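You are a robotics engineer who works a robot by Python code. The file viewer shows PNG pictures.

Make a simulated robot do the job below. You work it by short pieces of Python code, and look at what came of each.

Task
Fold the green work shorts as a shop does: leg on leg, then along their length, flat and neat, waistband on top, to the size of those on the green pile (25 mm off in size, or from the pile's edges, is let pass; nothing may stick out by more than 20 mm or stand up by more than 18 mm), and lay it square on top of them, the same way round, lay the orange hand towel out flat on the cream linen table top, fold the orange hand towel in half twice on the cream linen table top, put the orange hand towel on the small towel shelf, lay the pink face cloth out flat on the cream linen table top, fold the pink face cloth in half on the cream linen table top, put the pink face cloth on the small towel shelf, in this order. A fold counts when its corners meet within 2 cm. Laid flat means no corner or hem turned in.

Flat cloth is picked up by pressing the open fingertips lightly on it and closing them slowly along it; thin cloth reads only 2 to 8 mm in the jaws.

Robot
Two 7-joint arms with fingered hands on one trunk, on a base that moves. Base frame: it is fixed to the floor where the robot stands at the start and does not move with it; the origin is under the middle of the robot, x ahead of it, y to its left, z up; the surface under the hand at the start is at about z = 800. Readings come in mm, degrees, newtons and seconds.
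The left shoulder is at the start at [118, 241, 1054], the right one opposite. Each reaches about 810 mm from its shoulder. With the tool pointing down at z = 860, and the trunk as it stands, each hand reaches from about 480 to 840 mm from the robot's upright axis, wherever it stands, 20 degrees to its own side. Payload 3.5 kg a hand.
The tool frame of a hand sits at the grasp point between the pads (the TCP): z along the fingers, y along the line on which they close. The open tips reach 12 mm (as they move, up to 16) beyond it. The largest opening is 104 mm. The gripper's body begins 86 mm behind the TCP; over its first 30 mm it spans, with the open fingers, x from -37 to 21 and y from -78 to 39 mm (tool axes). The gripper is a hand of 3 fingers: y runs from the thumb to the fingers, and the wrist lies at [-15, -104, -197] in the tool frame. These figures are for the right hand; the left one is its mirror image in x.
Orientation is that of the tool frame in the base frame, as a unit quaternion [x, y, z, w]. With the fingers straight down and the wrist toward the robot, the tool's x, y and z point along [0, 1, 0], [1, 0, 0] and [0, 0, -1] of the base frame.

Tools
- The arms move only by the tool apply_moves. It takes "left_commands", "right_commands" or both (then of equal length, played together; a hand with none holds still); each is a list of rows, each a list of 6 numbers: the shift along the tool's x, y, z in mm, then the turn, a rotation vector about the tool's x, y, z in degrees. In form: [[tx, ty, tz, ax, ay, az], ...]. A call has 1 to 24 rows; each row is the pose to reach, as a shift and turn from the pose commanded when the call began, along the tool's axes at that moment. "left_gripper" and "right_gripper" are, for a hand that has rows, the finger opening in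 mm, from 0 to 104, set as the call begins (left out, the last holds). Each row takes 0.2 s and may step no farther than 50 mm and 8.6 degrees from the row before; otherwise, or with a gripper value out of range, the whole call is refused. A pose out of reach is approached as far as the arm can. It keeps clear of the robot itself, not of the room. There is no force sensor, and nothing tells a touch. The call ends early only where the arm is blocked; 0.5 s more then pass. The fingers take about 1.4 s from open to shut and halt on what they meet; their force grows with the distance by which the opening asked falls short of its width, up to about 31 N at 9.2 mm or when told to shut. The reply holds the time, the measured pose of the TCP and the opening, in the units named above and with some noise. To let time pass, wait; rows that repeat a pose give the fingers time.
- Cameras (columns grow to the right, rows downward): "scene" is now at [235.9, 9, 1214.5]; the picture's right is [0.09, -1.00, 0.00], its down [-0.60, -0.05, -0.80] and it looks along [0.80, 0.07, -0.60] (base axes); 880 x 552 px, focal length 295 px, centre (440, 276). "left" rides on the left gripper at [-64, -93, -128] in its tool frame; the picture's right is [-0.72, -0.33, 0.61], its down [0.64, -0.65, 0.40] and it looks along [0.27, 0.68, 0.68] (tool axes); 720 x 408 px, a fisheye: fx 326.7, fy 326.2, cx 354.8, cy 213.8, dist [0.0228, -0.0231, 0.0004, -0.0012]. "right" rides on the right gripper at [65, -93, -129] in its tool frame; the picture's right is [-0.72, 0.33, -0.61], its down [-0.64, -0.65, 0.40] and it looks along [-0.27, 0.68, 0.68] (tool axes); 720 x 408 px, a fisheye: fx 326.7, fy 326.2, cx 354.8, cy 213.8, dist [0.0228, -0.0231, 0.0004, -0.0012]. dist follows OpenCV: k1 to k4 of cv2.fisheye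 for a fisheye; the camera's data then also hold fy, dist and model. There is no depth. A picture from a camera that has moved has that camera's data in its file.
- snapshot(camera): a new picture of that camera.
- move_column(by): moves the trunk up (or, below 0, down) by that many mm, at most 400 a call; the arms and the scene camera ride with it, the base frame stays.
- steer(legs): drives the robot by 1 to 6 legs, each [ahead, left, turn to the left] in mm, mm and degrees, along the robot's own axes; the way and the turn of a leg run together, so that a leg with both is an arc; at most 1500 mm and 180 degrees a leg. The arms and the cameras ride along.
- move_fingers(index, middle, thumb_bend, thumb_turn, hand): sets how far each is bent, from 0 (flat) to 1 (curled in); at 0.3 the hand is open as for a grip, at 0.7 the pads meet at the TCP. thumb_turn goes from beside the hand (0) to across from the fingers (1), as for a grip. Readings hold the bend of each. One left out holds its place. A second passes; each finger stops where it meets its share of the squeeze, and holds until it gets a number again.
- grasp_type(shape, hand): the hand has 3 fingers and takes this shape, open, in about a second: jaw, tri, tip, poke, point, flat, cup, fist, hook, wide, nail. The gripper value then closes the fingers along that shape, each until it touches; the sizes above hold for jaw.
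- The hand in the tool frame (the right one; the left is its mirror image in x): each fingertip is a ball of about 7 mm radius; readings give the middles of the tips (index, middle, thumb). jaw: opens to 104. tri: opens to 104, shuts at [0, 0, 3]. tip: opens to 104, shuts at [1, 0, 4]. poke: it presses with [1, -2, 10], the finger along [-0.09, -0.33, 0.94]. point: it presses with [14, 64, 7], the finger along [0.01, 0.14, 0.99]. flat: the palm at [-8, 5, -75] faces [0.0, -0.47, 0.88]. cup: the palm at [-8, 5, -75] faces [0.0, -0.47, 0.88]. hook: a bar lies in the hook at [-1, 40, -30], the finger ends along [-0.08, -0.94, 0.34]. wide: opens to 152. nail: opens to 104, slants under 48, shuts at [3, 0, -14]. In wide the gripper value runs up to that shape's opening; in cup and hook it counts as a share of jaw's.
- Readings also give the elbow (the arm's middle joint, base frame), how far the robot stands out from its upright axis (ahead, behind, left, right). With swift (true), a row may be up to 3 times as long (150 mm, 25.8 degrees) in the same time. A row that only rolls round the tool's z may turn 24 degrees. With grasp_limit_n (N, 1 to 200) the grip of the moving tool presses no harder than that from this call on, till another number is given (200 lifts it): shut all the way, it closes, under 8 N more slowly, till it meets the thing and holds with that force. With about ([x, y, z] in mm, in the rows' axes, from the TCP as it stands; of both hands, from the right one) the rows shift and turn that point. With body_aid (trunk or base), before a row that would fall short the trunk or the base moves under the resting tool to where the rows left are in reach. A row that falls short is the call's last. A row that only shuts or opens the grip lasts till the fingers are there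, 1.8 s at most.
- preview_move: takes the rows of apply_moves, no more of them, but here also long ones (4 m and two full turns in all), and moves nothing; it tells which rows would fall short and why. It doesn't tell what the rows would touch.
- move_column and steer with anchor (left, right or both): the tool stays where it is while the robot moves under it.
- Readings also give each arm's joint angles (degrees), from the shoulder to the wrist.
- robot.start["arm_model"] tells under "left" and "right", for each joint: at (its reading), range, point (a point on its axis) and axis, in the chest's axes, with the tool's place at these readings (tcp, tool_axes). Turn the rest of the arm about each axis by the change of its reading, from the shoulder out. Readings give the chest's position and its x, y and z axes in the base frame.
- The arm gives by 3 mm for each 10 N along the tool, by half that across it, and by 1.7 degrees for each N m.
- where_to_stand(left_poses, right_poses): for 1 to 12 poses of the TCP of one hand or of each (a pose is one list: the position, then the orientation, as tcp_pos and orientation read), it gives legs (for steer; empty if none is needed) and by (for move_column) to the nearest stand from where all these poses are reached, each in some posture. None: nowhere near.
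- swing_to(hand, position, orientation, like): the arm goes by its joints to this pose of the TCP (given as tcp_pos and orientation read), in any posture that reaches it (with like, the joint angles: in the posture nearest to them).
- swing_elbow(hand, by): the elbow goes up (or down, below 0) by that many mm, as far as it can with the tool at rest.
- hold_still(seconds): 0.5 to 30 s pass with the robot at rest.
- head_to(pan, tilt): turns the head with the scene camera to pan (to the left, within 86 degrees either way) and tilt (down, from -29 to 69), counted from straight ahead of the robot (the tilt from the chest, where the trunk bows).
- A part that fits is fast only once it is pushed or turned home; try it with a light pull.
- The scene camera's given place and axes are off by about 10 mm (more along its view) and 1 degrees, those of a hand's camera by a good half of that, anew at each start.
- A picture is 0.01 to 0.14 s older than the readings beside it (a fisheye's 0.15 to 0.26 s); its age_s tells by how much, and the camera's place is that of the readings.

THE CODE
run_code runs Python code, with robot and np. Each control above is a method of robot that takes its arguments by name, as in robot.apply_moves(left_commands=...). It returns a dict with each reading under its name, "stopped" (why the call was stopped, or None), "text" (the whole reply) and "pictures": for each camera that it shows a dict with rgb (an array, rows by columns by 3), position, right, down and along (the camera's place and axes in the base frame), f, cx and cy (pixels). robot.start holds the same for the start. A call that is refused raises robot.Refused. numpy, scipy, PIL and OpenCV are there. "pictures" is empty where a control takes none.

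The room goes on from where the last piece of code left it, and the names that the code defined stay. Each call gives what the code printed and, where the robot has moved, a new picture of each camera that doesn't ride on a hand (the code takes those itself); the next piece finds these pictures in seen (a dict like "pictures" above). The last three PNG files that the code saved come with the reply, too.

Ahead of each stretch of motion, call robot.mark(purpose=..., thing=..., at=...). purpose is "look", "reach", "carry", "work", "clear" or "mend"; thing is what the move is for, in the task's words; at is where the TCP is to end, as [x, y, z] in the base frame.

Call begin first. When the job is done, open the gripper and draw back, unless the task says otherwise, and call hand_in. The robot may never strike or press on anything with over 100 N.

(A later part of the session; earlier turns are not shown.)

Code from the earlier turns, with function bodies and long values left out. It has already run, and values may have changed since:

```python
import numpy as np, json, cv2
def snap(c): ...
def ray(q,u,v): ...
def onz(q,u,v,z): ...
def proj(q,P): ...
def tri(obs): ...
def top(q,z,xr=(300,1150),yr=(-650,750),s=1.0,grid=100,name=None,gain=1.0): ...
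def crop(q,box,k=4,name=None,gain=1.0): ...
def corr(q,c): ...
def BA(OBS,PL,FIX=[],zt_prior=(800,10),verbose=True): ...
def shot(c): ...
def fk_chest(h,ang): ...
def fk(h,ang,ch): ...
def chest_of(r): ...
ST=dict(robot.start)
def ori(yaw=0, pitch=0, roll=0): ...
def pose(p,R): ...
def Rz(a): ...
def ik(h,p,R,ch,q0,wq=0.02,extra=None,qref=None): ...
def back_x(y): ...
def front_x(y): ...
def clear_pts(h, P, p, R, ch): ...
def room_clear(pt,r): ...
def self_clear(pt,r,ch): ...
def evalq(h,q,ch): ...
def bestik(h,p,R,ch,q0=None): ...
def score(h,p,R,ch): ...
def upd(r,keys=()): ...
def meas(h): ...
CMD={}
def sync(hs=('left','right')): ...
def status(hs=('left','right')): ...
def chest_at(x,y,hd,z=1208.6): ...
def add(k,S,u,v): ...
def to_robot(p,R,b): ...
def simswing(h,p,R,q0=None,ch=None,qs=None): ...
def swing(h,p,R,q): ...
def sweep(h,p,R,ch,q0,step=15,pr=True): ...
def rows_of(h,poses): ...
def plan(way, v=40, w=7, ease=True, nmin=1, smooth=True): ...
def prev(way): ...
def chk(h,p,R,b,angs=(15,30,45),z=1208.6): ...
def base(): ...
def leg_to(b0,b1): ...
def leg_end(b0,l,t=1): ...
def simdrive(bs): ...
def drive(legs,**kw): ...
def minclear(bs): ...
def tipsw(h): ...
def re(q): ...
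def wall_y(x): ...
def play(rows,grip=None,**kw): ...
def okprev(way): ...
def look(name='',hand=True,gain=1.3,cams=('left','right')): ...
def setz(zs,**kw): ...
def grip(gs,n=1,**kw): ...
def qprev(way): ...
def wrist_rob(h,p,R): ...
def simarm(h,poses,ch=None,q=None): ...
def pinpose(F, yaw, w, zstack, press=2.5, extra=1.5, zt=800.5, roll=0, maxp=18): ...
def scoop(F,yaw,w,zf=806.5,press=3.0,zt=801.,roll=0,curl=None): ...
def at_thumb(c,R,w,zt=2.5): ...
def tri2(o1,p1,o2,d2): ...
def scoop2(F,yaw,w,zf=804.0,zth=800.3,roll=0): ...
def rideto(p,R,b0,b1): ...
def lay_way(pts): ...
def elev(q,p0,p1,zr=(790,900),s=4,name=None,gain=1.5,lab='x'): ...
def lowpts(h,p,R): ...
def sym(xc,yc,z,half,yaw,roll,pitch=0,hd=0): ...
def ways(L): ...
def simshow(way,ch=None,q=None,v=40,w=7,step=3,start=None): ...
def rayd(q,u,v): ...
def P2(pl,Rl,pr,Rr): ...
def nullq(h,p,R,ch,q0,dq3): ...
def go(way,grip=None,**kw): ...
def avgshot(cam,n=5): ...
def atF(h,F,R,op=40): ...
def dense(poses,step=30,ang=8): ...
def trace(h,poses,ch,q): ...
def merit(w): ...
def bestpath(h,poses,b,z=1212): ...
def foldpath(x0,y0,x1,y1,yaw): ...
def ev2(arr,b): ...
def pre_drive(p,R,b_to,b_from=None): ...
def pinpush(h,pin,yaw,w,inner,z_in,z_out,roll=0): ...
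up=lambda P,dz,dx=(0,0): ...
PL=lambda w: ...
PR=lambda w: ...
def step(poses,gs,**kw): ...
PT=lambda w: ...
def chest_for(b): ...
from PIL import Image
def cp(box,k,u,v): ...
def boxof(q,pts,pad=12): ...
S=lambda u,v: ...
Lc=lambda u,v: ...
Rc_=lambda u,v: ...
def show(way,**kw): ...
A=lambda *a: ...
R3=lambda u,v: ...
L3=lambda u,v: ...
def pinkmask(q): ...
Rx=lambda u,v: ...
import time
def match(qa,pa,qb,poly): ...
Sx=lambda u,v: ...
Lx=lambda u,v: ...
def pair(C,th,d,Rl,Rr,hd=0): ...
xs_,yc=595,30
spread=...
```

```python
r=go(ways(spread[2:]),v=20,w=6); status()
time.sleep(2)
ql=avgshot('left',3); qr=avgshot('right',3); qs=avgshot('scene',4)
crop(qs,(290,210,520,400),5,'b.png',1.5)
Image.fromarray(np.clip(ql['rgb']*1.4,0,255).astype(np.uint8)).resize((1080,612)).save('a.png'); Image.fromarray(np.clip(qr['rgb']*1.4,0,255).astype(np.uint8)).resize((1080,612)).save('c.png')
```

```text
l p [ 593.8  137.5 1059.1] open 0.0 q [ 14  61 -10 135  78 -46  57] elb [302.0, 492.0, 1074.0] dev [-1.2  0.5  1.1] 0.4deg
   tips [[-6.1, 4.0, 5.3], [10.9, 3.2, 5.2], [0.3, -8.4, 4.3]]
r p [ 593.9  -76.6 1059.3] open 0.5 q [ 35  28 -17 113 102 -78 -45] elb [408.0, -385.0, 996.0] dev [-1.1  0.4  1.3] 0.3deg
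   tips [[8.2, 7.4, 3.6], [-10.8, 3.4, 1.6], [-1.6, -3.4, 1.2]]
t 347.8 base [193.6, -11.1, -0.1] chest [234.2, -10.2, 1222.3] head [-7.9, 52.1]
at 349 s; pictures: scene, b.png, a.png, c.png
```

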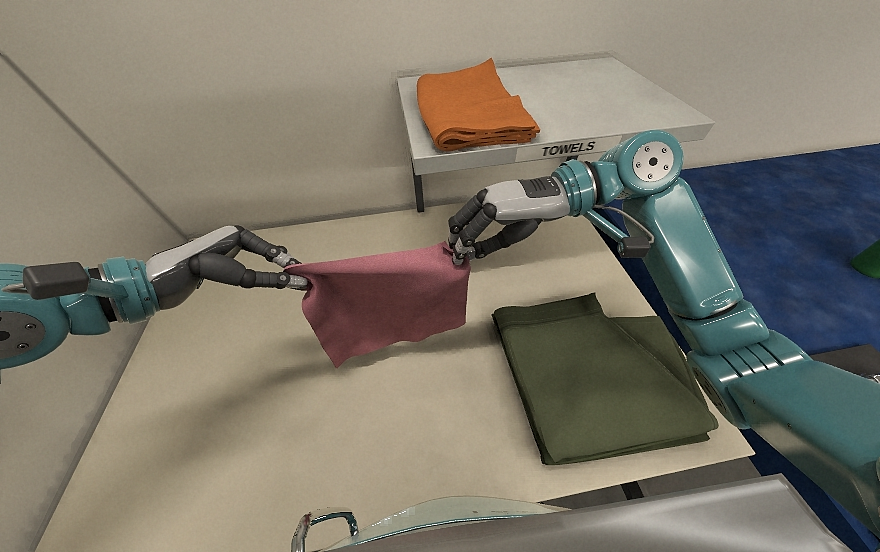

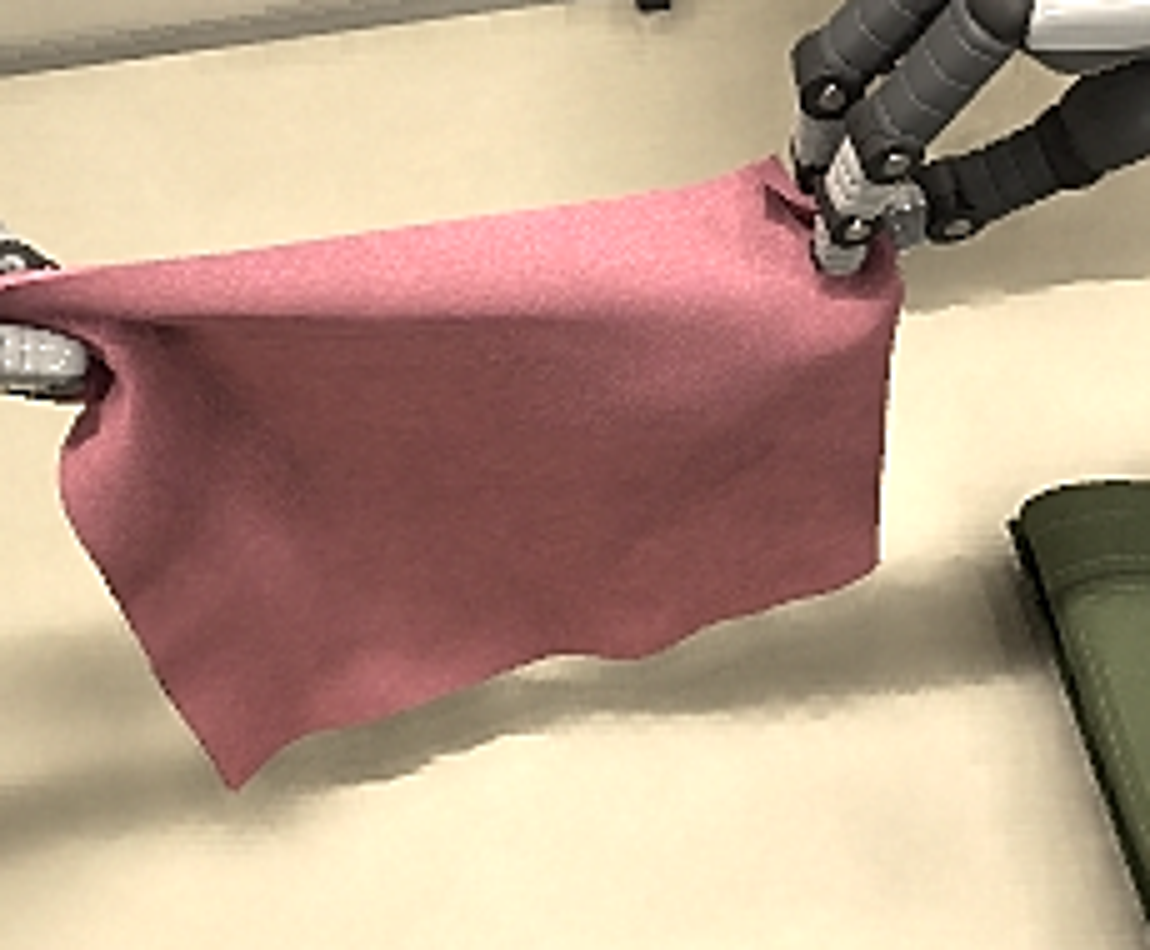

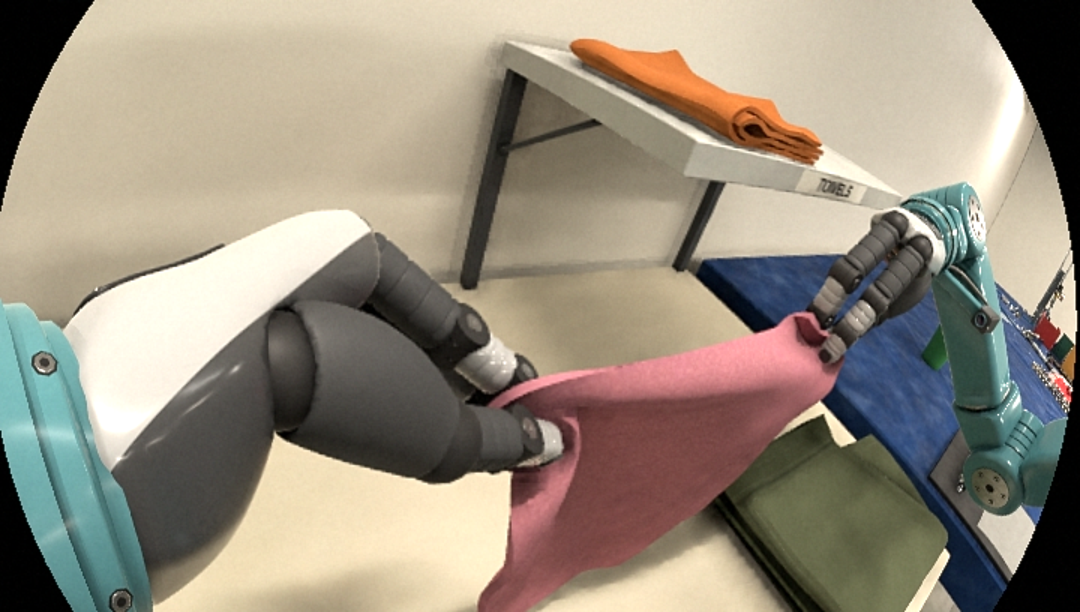

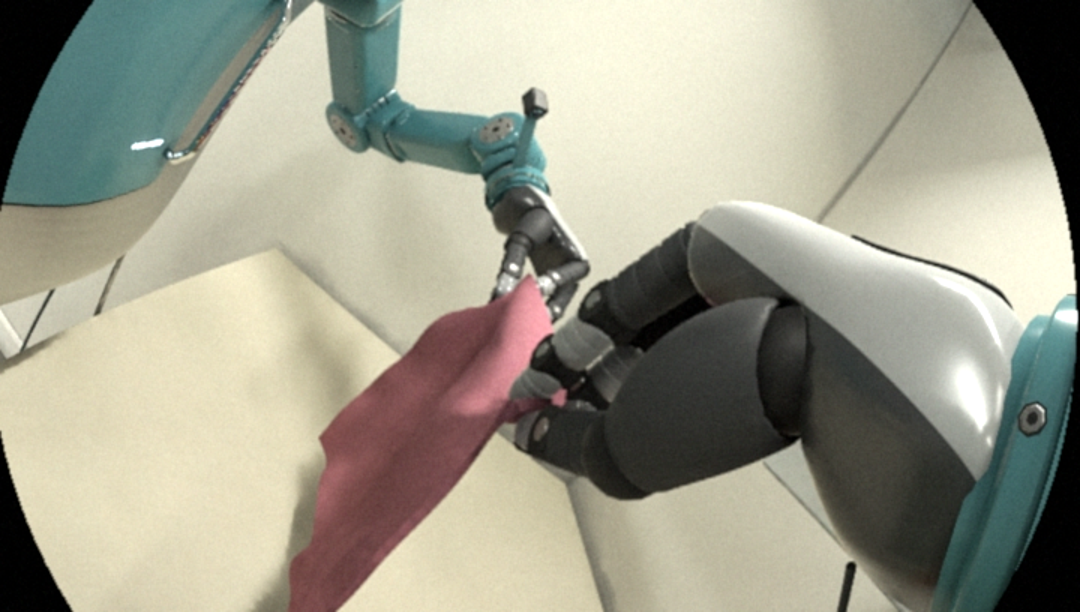

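```python
b0=base(); bb=(b0[0]-62,b0[1],b0[2]); chb=chest_for(bb)
st={h:(CMD[h][0]+A(-62,0,0),CMD[h][1]) for h in ('left','right')}
x0=533
lay=[pair((x0+2,31,1022),0,212,ori(-6,0,-52),ori(90,38,0)),pair((x0+62,42,955),0,212,ori(-8,-3,-36),ori(82,38,0)),pair((x0+140,55,875),0,212,ori(-8,-6,-18),ori(72,36,0)),pair((x0+205,65,826),0,212,ori(-5,-8,-6),ori(64,32,-5))]
rows,res=show(ways(lay),ch=chb,start=st,q={h:np.array(ST[h+'_joint angles']) for h in st},v=25,w=6)
legs=simdrive([bb])
```

```text
left {'wall': 42, 'table': 76, 'lim': 9} [ 54  25 -50  70  40 -63  28] [ 414  336 1043]
right {'table': 51, 'shelf': 111, 'self': 116, 'lim': 28} [ 42   6 -21  53  84 -50 -84] [ 388 -271  990]
[[-62.  -0.   0.]] {'lwall': 41, 'rtable': 144, 'rshelf': 72}
at 349 s; pictures: none, as the robot has not moved
```

```python
robot.mark(purpose='carry',thing='pink face cloth',at=[738,171,826])
r=drive(legs); status()
r=go(ways(lay[:2]),v=22,w=6); status()
ql=avgshot('left',2); qr=avgshot('right',2); qs=avgshot('scene',3)
crop(qs,(290,210,520,400),5,'b.png',1.5)
Image.fromarray(np.clip(qr['rgb']*1.4,0,255).astype(np.uint8)).resize((1080,612)).save('c.png')
```

```text
l p [ 531.8  137.  1058.7] open 0.0 q [ 14  61 -10 135  78 -46  57] elb [240.0, 491.0, 1074.0] dev [0. 0. 0.] 0.0deg
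   tips [[-6.1, 4.0, 5.3], [10.9, 3.2, 5.2], [0.3, -8.4, 4.3]]
r p [ 531.6  -77.5 1059.4] open 0.5 q [ 35  28 -17 112 102 -78 -45] elb [346.0, -386.0, 997.0] dev [0. 0. 0.] 0.0deg
   tips [[8.2, 7.4, 3.6], [-10.8, 3.4, 1.6], [-1.6, -3.4, 1.2]]
t 349.9 base [132.6, -9.9, 0.1] chest [171.9, -10.2, 1222.2] head [-7.9, 52.1]
l p [594.5 147.1 955.2] open 0.0 q [ 32  50 -30 117  64 -59  44] elb [301.0, 451.0, 1044.0] dev [-0.5 -0.9  0.2] 0.1deg
   tips [[-7.0, 4.3, 4.5], [10.9, 3.2, 5.2], [0.3, -8.4, 4.3]]
r p [594.4 -64.2 955.1] open 0.5 q [ 30  22 -20  97  93 -69 -60] elb [327.0, -356.0, 971.0] dev [-0.6 -0.2  0.1] 0.3deg
   tips [[8.2, 7.4, 3.6], [-10.8, 3.4, 1.6], [-1.6, -3.4, 1.2]]
t 352.1 base [132.3, -9.9, 0.1] chest [171.1, -10.3, 1222.3] head [-7.9, 52.1]
at 353 s; pictures: scene, b.png, c.png
```

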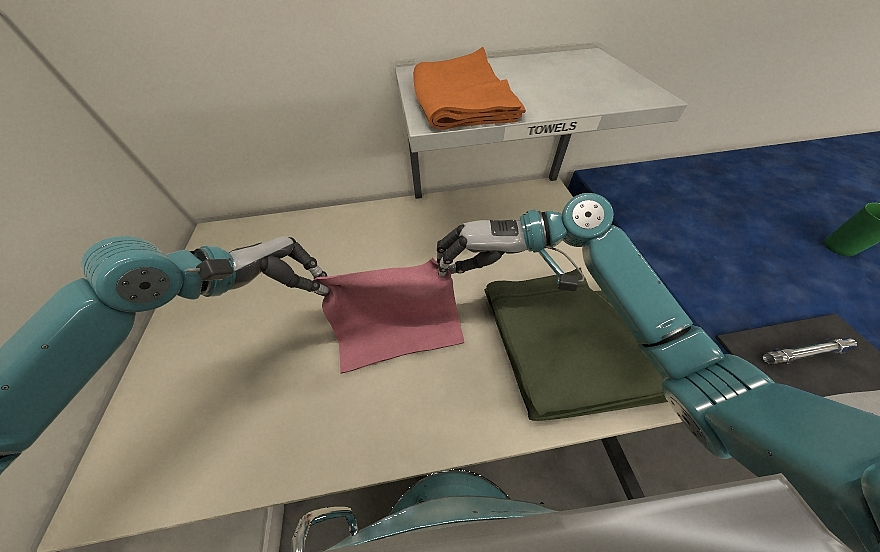

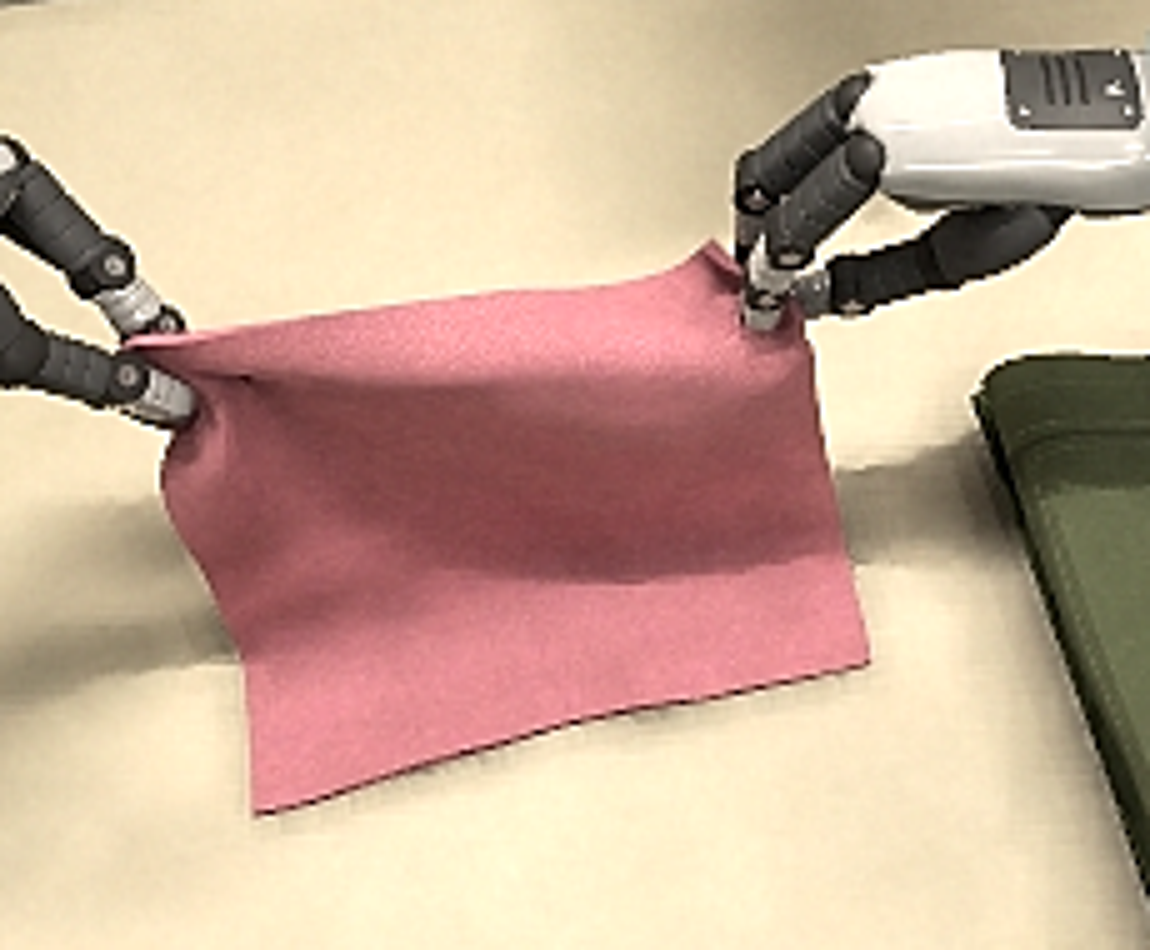

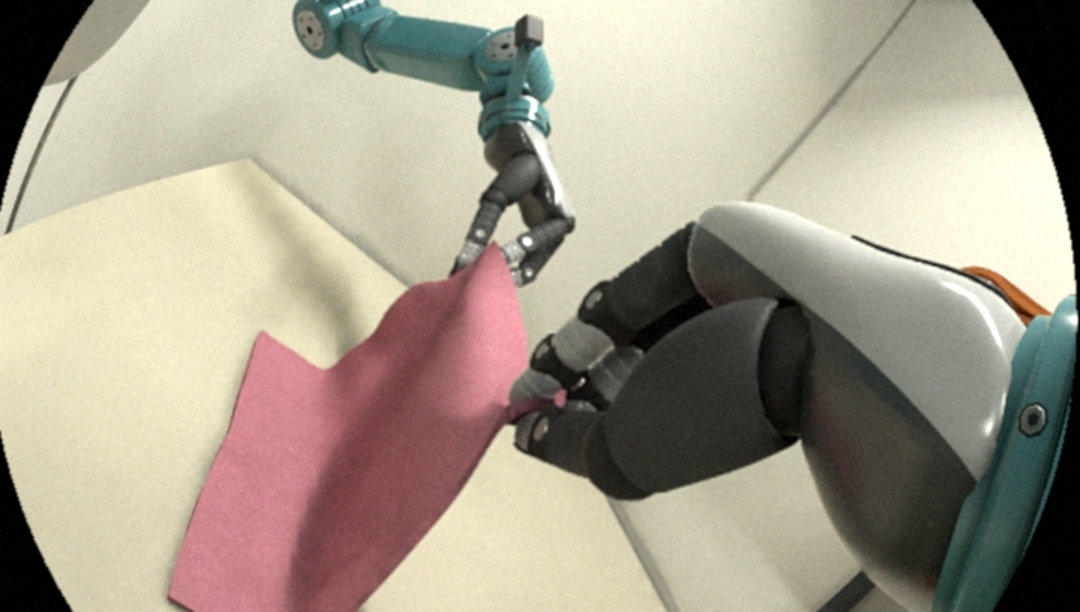

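```python
bs=(290,210)
NL=onz(qs,*cp(bs,5,252,813),803.5); NR=onz(qs,*cp(bs,5,870,660),803.5); print(NL,NR,np.linalg.norm(NL-NR))
print(onz(qs,*cp(bs,5,246,690),803.5),onz(qs,*cp(bs,5,853,580),803.5))
print(onz(qr,262/1.5,332/1.5,803.5),onz(qr,168/1.5,597/1.5,803.5))
```

```text
[499.2418862  157.57819414 803.5       ] [525.96129459 -84.92194811 803.5       ] 243.96771461363764
[550.2265267  163.55795691 803.5       ] [562.13595935 -84.49024981 803.5       ]
[500.00045029 156.32980039 803.5       ] [525.03579156 -86.95918503 803.5       ]
at 353 s; pictures: none, as the robot has not moved
```

```python
way={'left':[(A(662,154,885),ori(-4,-6,-18)),(A(712,159,835),ori(0,-10,-8)),(A(728,161,817),ori(2,-12,-4))],
     'right':[(A(668,-58,885),ori(78,35,0)),(A(720,-54,836),ori(76,30,-3)),(A(737,-52,817),ori(75,27,-5))]}
rows,res=show(way,v=22,w=6)
robot.mark(purpose='carry',thing='pink face cloth',at=[728,161,817])
r=go(way,v=20,w=6); status(); print(np.round(tipsw('left'),1),np.round(tipsw('right'),1))
V=look(); qs=avgshot('scene',4)
crop(qs,(290,210,520,400),5,'b.png',1.4)
```

```text
left {'wall': 86, 'table': 68, 'lim': 28} [ 55  21 -51  68  36 -69  37] [ 419  320 1041]
right {'table': 48, 'shelf': 97, 'self': 118, 'lim': 27} [ 54   4 -24  33  88 -61 -96] [ 429 -262 1034]
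l p [727.9 160.8 817.9] open 0.0 q [ 55  21 -50  68  35 -70  37] elb [419.0, 319.0, 1041.0] dev [-0.1 -0.2  0.9] 0.1deg
   tips [[-7.0, 4.3, 4.5], [11.2, 4.3, 4.7], [1.1, -8.3, 4.0]]
r p [736.1 -51.6 817.2] open 0.5 q [ 53   4 -23  34  87 -61 -96] elb [428.0, -262.0, 1032.0] dev [-0.9  0.4  0.2] 0.3deg
   tips [[8.2, 7.4, 3.6], [-10.8, 3.4, 1.6], [-1.6, -3.4, 1.2]]
t 355.6 base [132.3, -9.9, 0.1] chest [171.2, -10.4, 1222.3] head [-7.9, 52.1]
[[731.4 153.6 813.1]
 [730.7 171.7 811.6]
 [718.9 161.4 815.7]] [[730.3 -41.6 816.6]
 [747.4 -50.7 818.3]
 [737.2 -54.5 814.7]]
at 356 s; pictures: scene, hands.png, b.png
```

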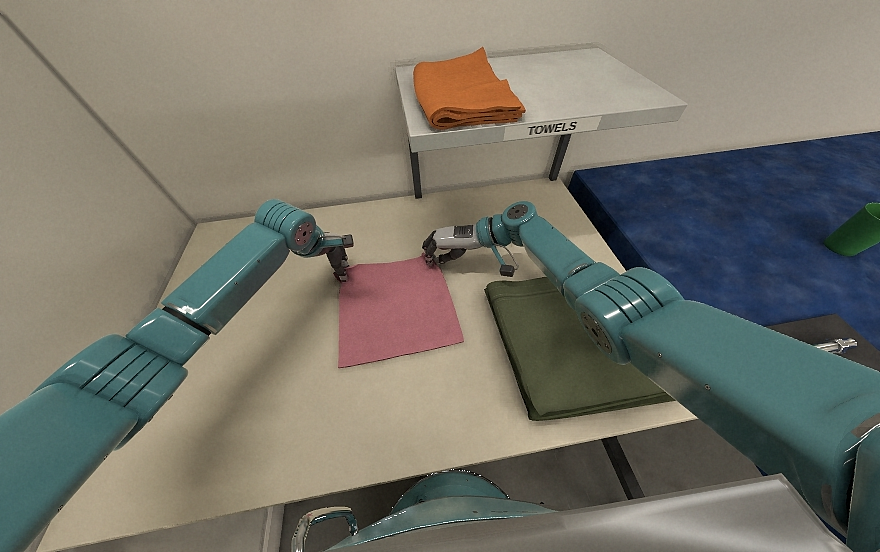

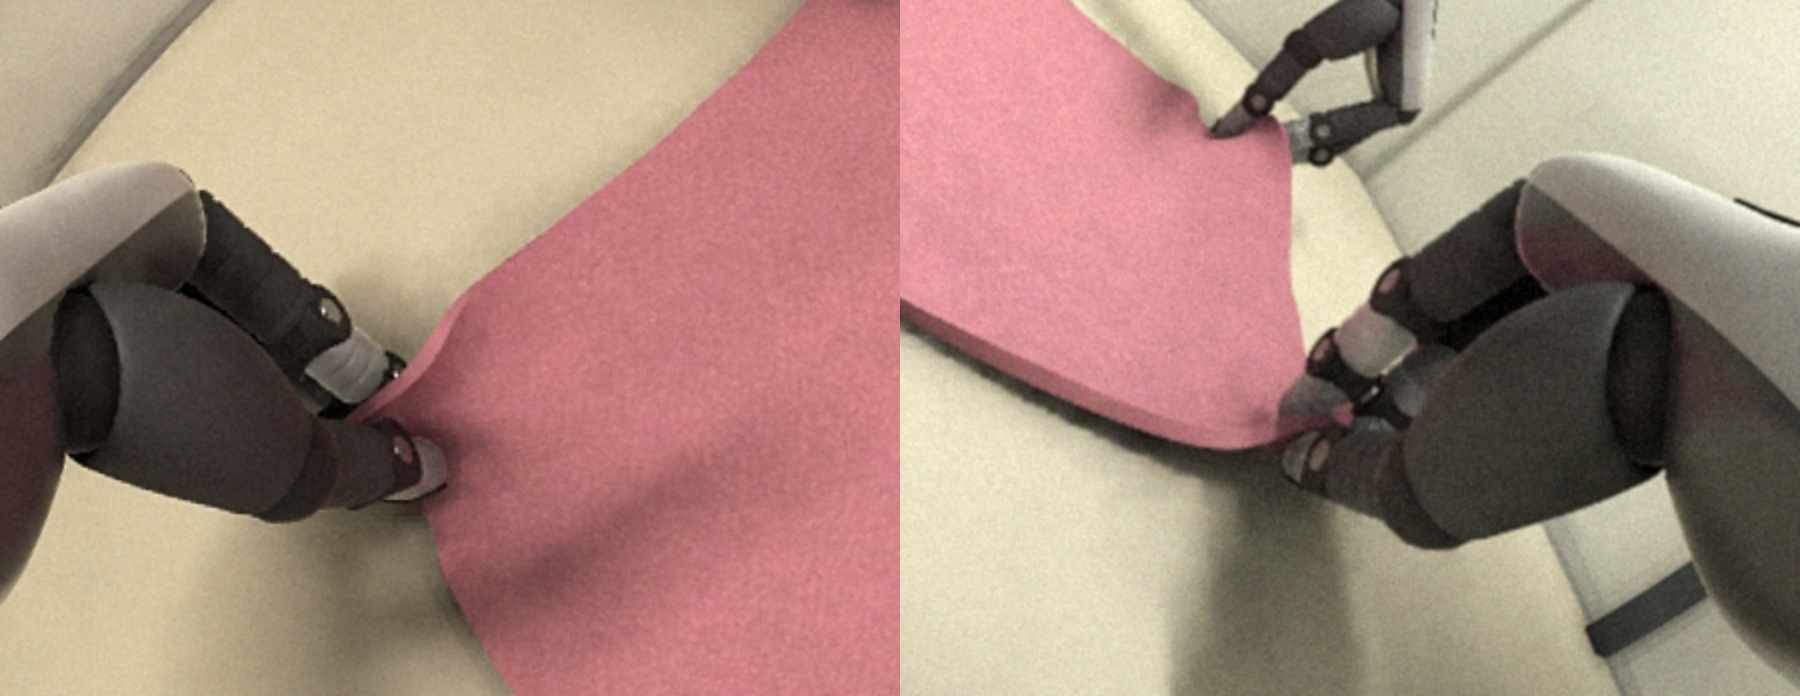

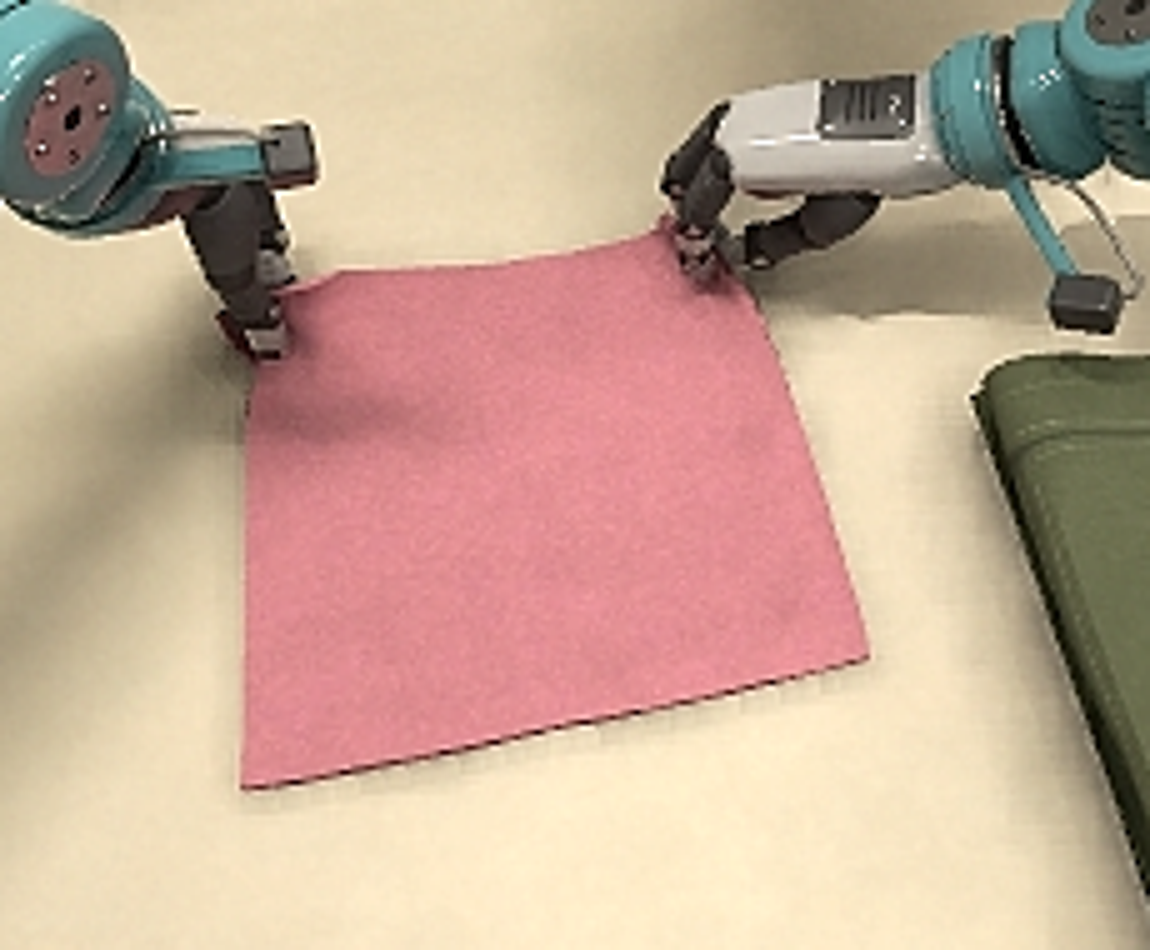

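```python
ql=avgshot('left',8); qs=avgshot('scene',10)
bx=boxof(ql,[(700,-20,800),(700,-90,800),(790,-20,800),(780,-80,850)],10); print(bx)
crop(ql,bx,8,'a.png',1.6)
crop(qs,(405,235,460,280),18,'b.png',1.6)
```

```text
(523, -58, 697, 132)
at 356 s; pictures: a.png, b.png
```

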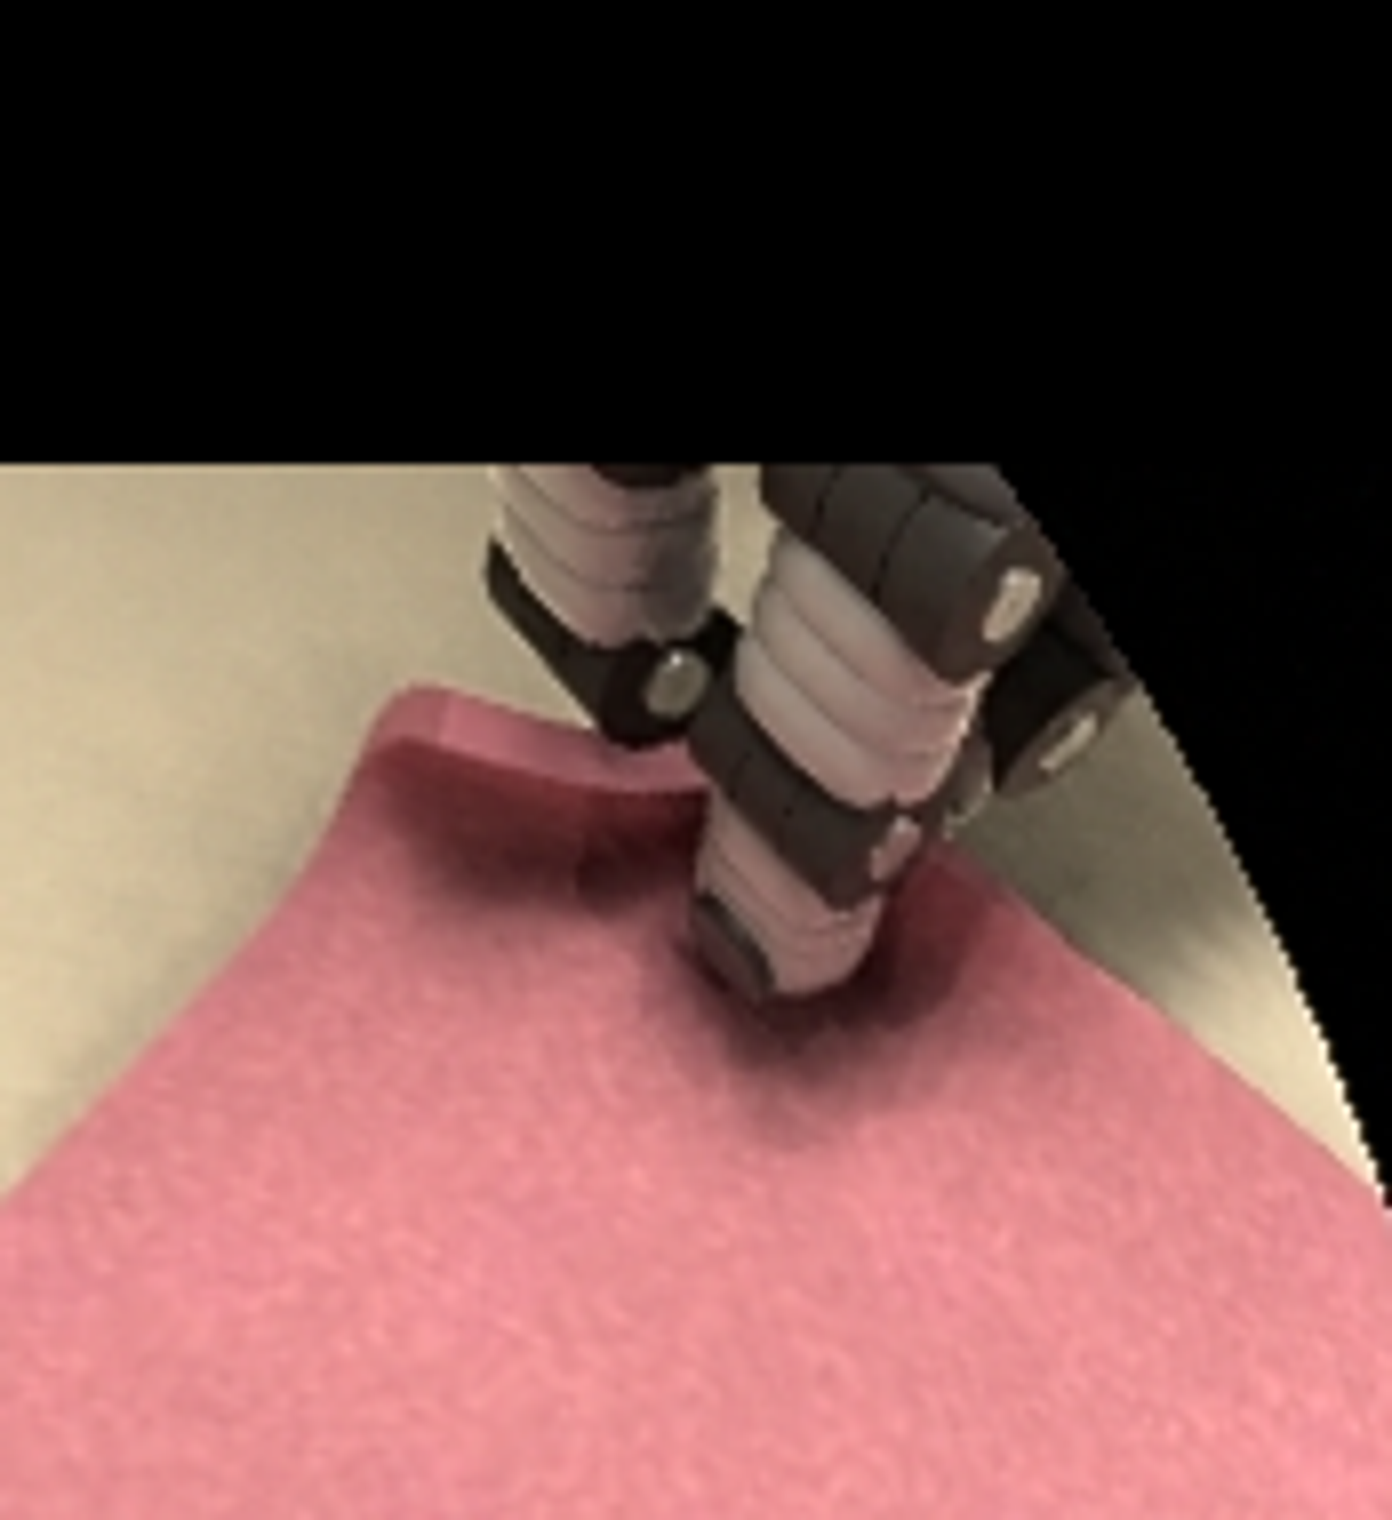

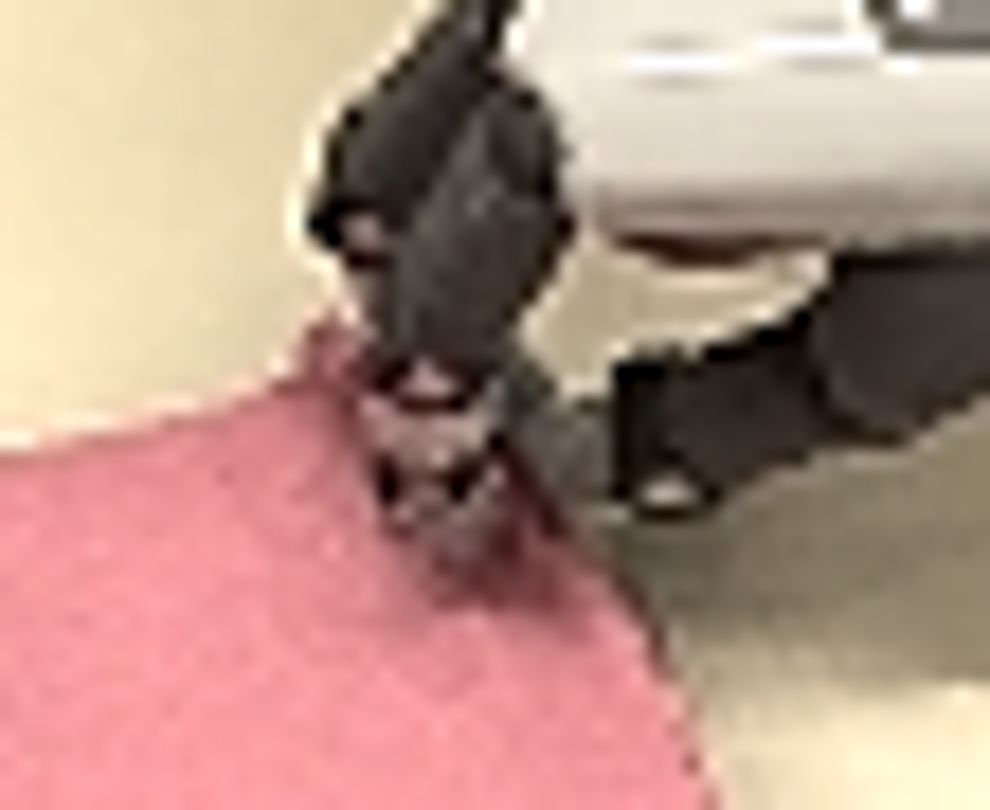

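```python
w1={'left':[pinpush('left',(724,162),2,32,'thumb',814.5,811.5)],'right':[pinpush('right',(741,-49),62,32,'fingers',816.5,809.5,roll=-5)]}
w2={'left':[pinpush('left',(742,168),3,32,'thumb',813.5,812),pinpush('left',(757,174),3,32,'thumb',814,813)],
    'right':[pinpush('right',(757,-58),52,32,'fingers',814,810,roll=-3),pinpush('right',(774,-68),45,32,'fingers',814,811,roll=-2)]}
rows,res=show({h:w1[h]+w2[h] for h in w1},v=12,w=5)
print(qprev({h:w1[h]+w2[h] for h in w1}))
```

```text
left {'table': 66, 'lim': 42} [ 56  19 -52  62  24 -58  40] [ 424  307 1042]
right {'table': 49, 'shelf': 63, 'lim': 28} [ 51   8 -37  57  45 -52 -26] [ 416 -278 1019]
(True, 'every row is in reach')
at 356 s; pictures: scene
```

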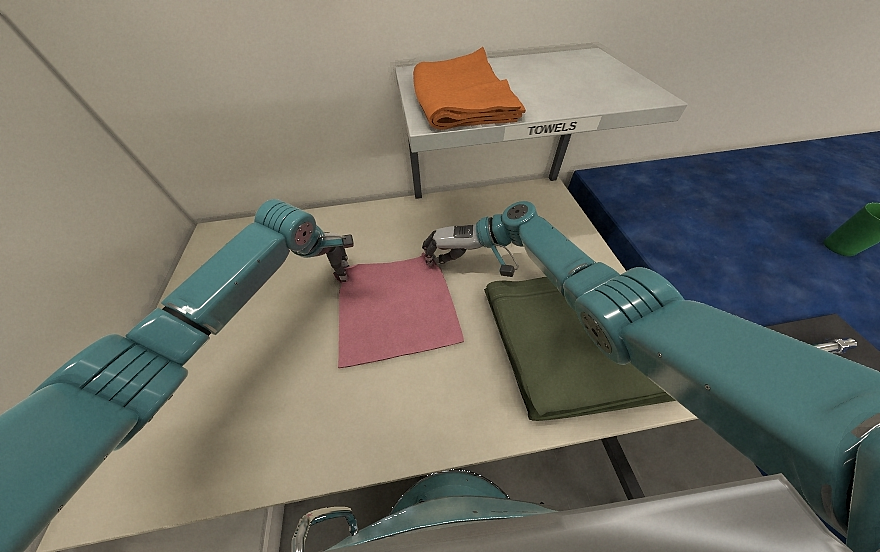

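```python
robot.mark(purpose='clear',thing='pink face cloth',at=[748,162,816])
w0={'left':[pinpush('left',(721,161.5),2,16,'thumb',815,811.5)],'right':[pinpush('right',(740,-47.5),69,16,'fingers',818,809.5,roll=-5)]}
r=go(w0,grip={'left':16,'right':16},v=12,w=6)
r=go(w1,grip={'left':32,'right':32},v=12,w=6); status(); print(np.round(tipsw('left'),1),np.round(tipsw('right'),1))
V=look(); qs=avgshot('scene',4)
crop(qs,(310,225,490,385),6,'b.png',1.4)
```

```text
l p [746.7 163.2 816.7] open 32.5 q [ 53  22 -52  72  24 -64  42] elb [411.0, 321.0, 1032.0] dev [-0.9  0.4  0.4] 0.3deg
   tips [[-5.8, 23.3, 4.2], [10.6, 22.3, 4.0], [0.0, -23.9, 3.2]]
r p [727.5 -68.  817.2] open 38.0 q [ 47  11 -36  62  59 -54 -49] elb [403.0, -290.9, 1008.0] dev [-0.4  0.4  1. ] 0.2deg
   tips [[5.9, 24.1, 4.4], [-11.0, 25.0, 3.5], [-0.9, -27.6, 3.0]]
t 358.2 base [132.3, -9.9, 0.1] chest [170.9, -10.2, 1222.3] head [-7.9, 52.1]
[[770.  158.1 811.6]
 [768.5 174.5 811.8]
 [722.7 162.4 814.4]] [[733.9 -43.6 816.5]
 [749.  -50.9 819. ]
 [716.3 -92.3 809.6]]
at 358 s; pictures: scene, hands.png, b.png
```

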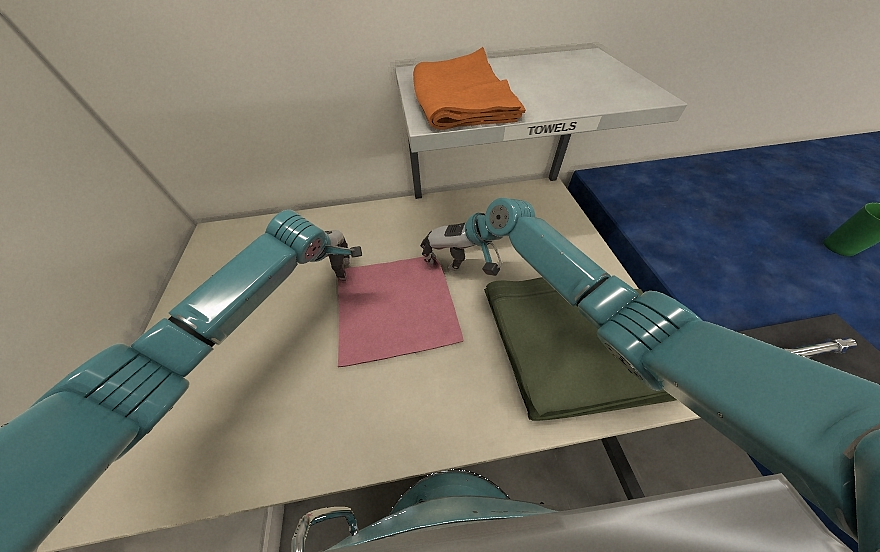

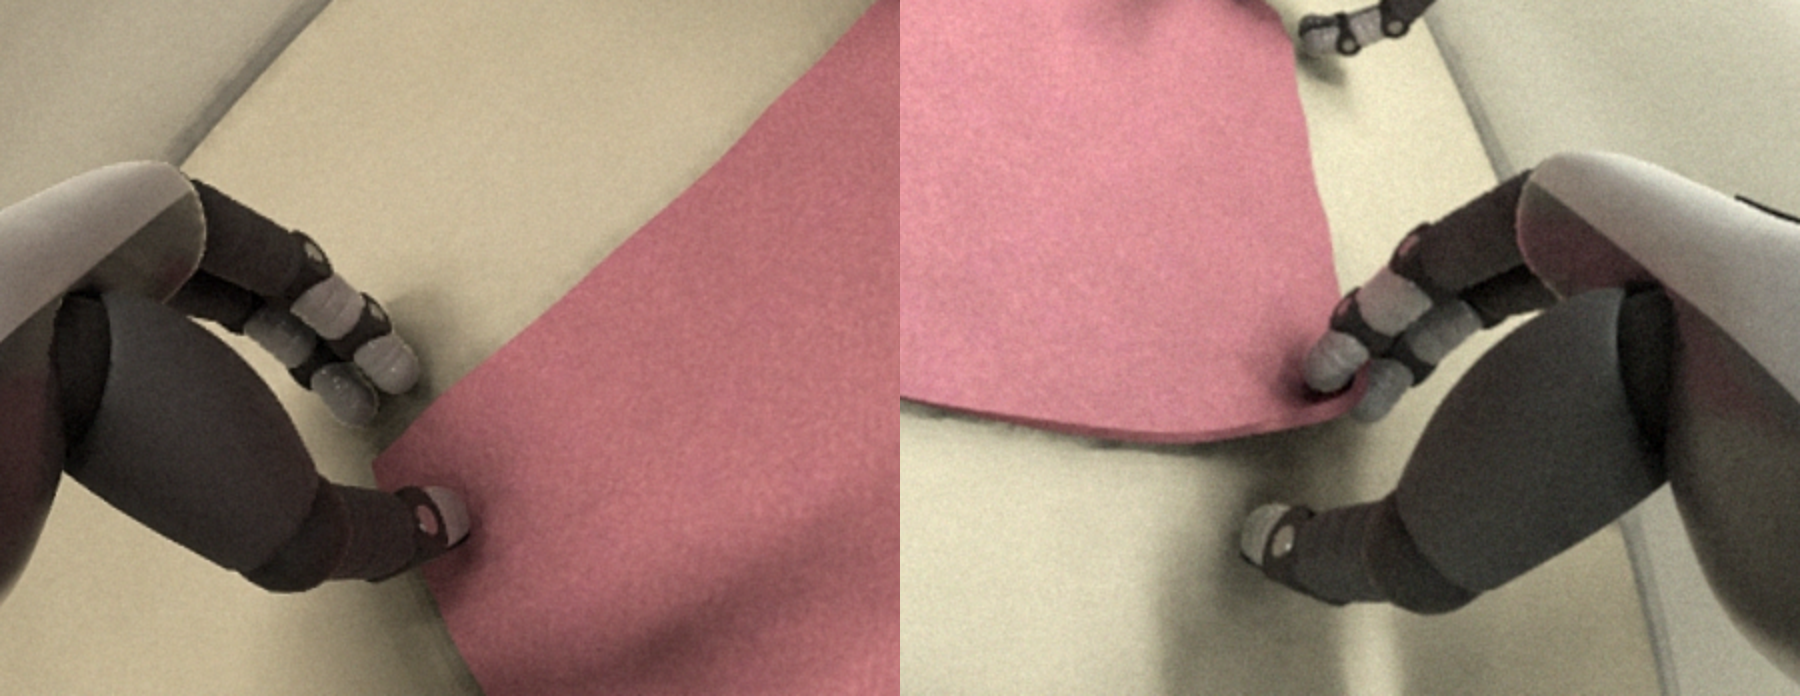

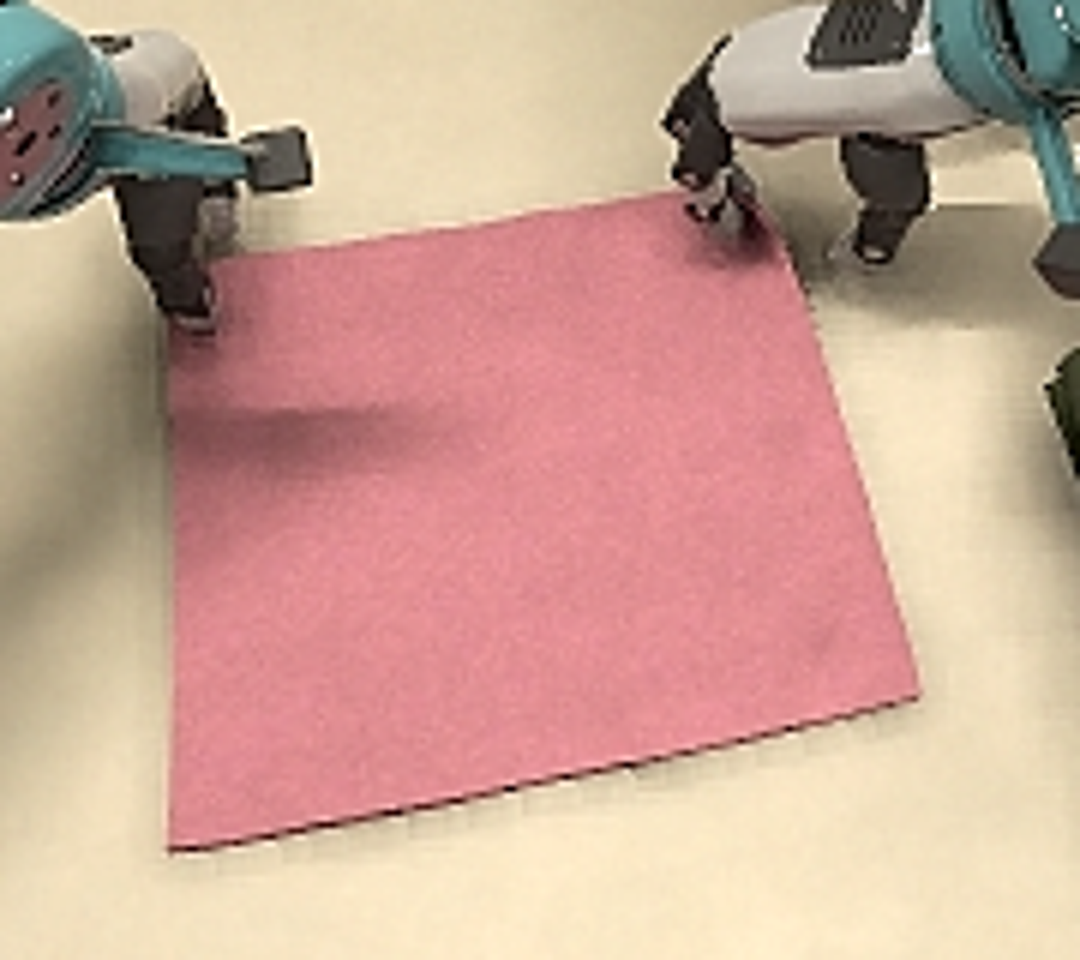

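```python
way={'left':[(A(746,163,830),ori(3,0,0)),(A(742,163,850),ori(3,0,0)),(A(738,163,860),ori(4,0,0))],
     'right':[pinpush('right',(760,-62),54,36,'fingers',816,811,roll=-3),pinpush('right',(778,-72),44,36,'fingers',822,817,roll=-2),(A(752,-62,858),ori(18,4,0))]}
rows,res=show(way,v=16,w=6)
robot.mark(purpose='clear',thing='pink face cloth',at=[752,-62,858])
r=go(way,v=16,w=6,grip={'left':44,'right':40}); status()
V=look(); qs=avgshot('scene',8); ql=avgshot('left',4); qr=avgshot('right',4)
top(qs,803.5,(460,820),(-130,230),3,50,'b.png',1.3);
```

```text
left {'table': 69, 'lim': 43} [ 53  25 -51  82  22 -72  47] [ 408  336 1037]
right {'table': 61, 'shelf': 50, 'self': 110, 'lim': 25} [ 47   3 -34  71  14 -64  15] [ 404 -250 1005]
l p [737.6 163.3 859.9] open 43.2 q [ 52  25 -51  83  22 -72  47] elb [407.0, 336.0, 1035.0] dev [-0.4  0.3 -0.1] 0.2deg
   tips [[-5.1, 28.3, 3.7], [10.8, 29.0, 3.8], [-0.1, -30.1, 3.7]]
r p [751.6 -62.5 858.6] open 40.8 q [ 47   3 -35  72  14 -64  16] elb [405.0, -252.0, 1006.0] dev [-0.4 -0.5  0.6] 0.1deg
   tips [[5.9, 26.5, 2.5], [-10.7, 26.5, 4.0], [-0.9, -27.6, 3.0]]
t 360.9 base [132.3, -9.9, 0.1] chest [171.2, -10.2, 1222.4] head [-7.9, 52.1]
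at 361 s; pictures: scene, hands.png, b.png
```

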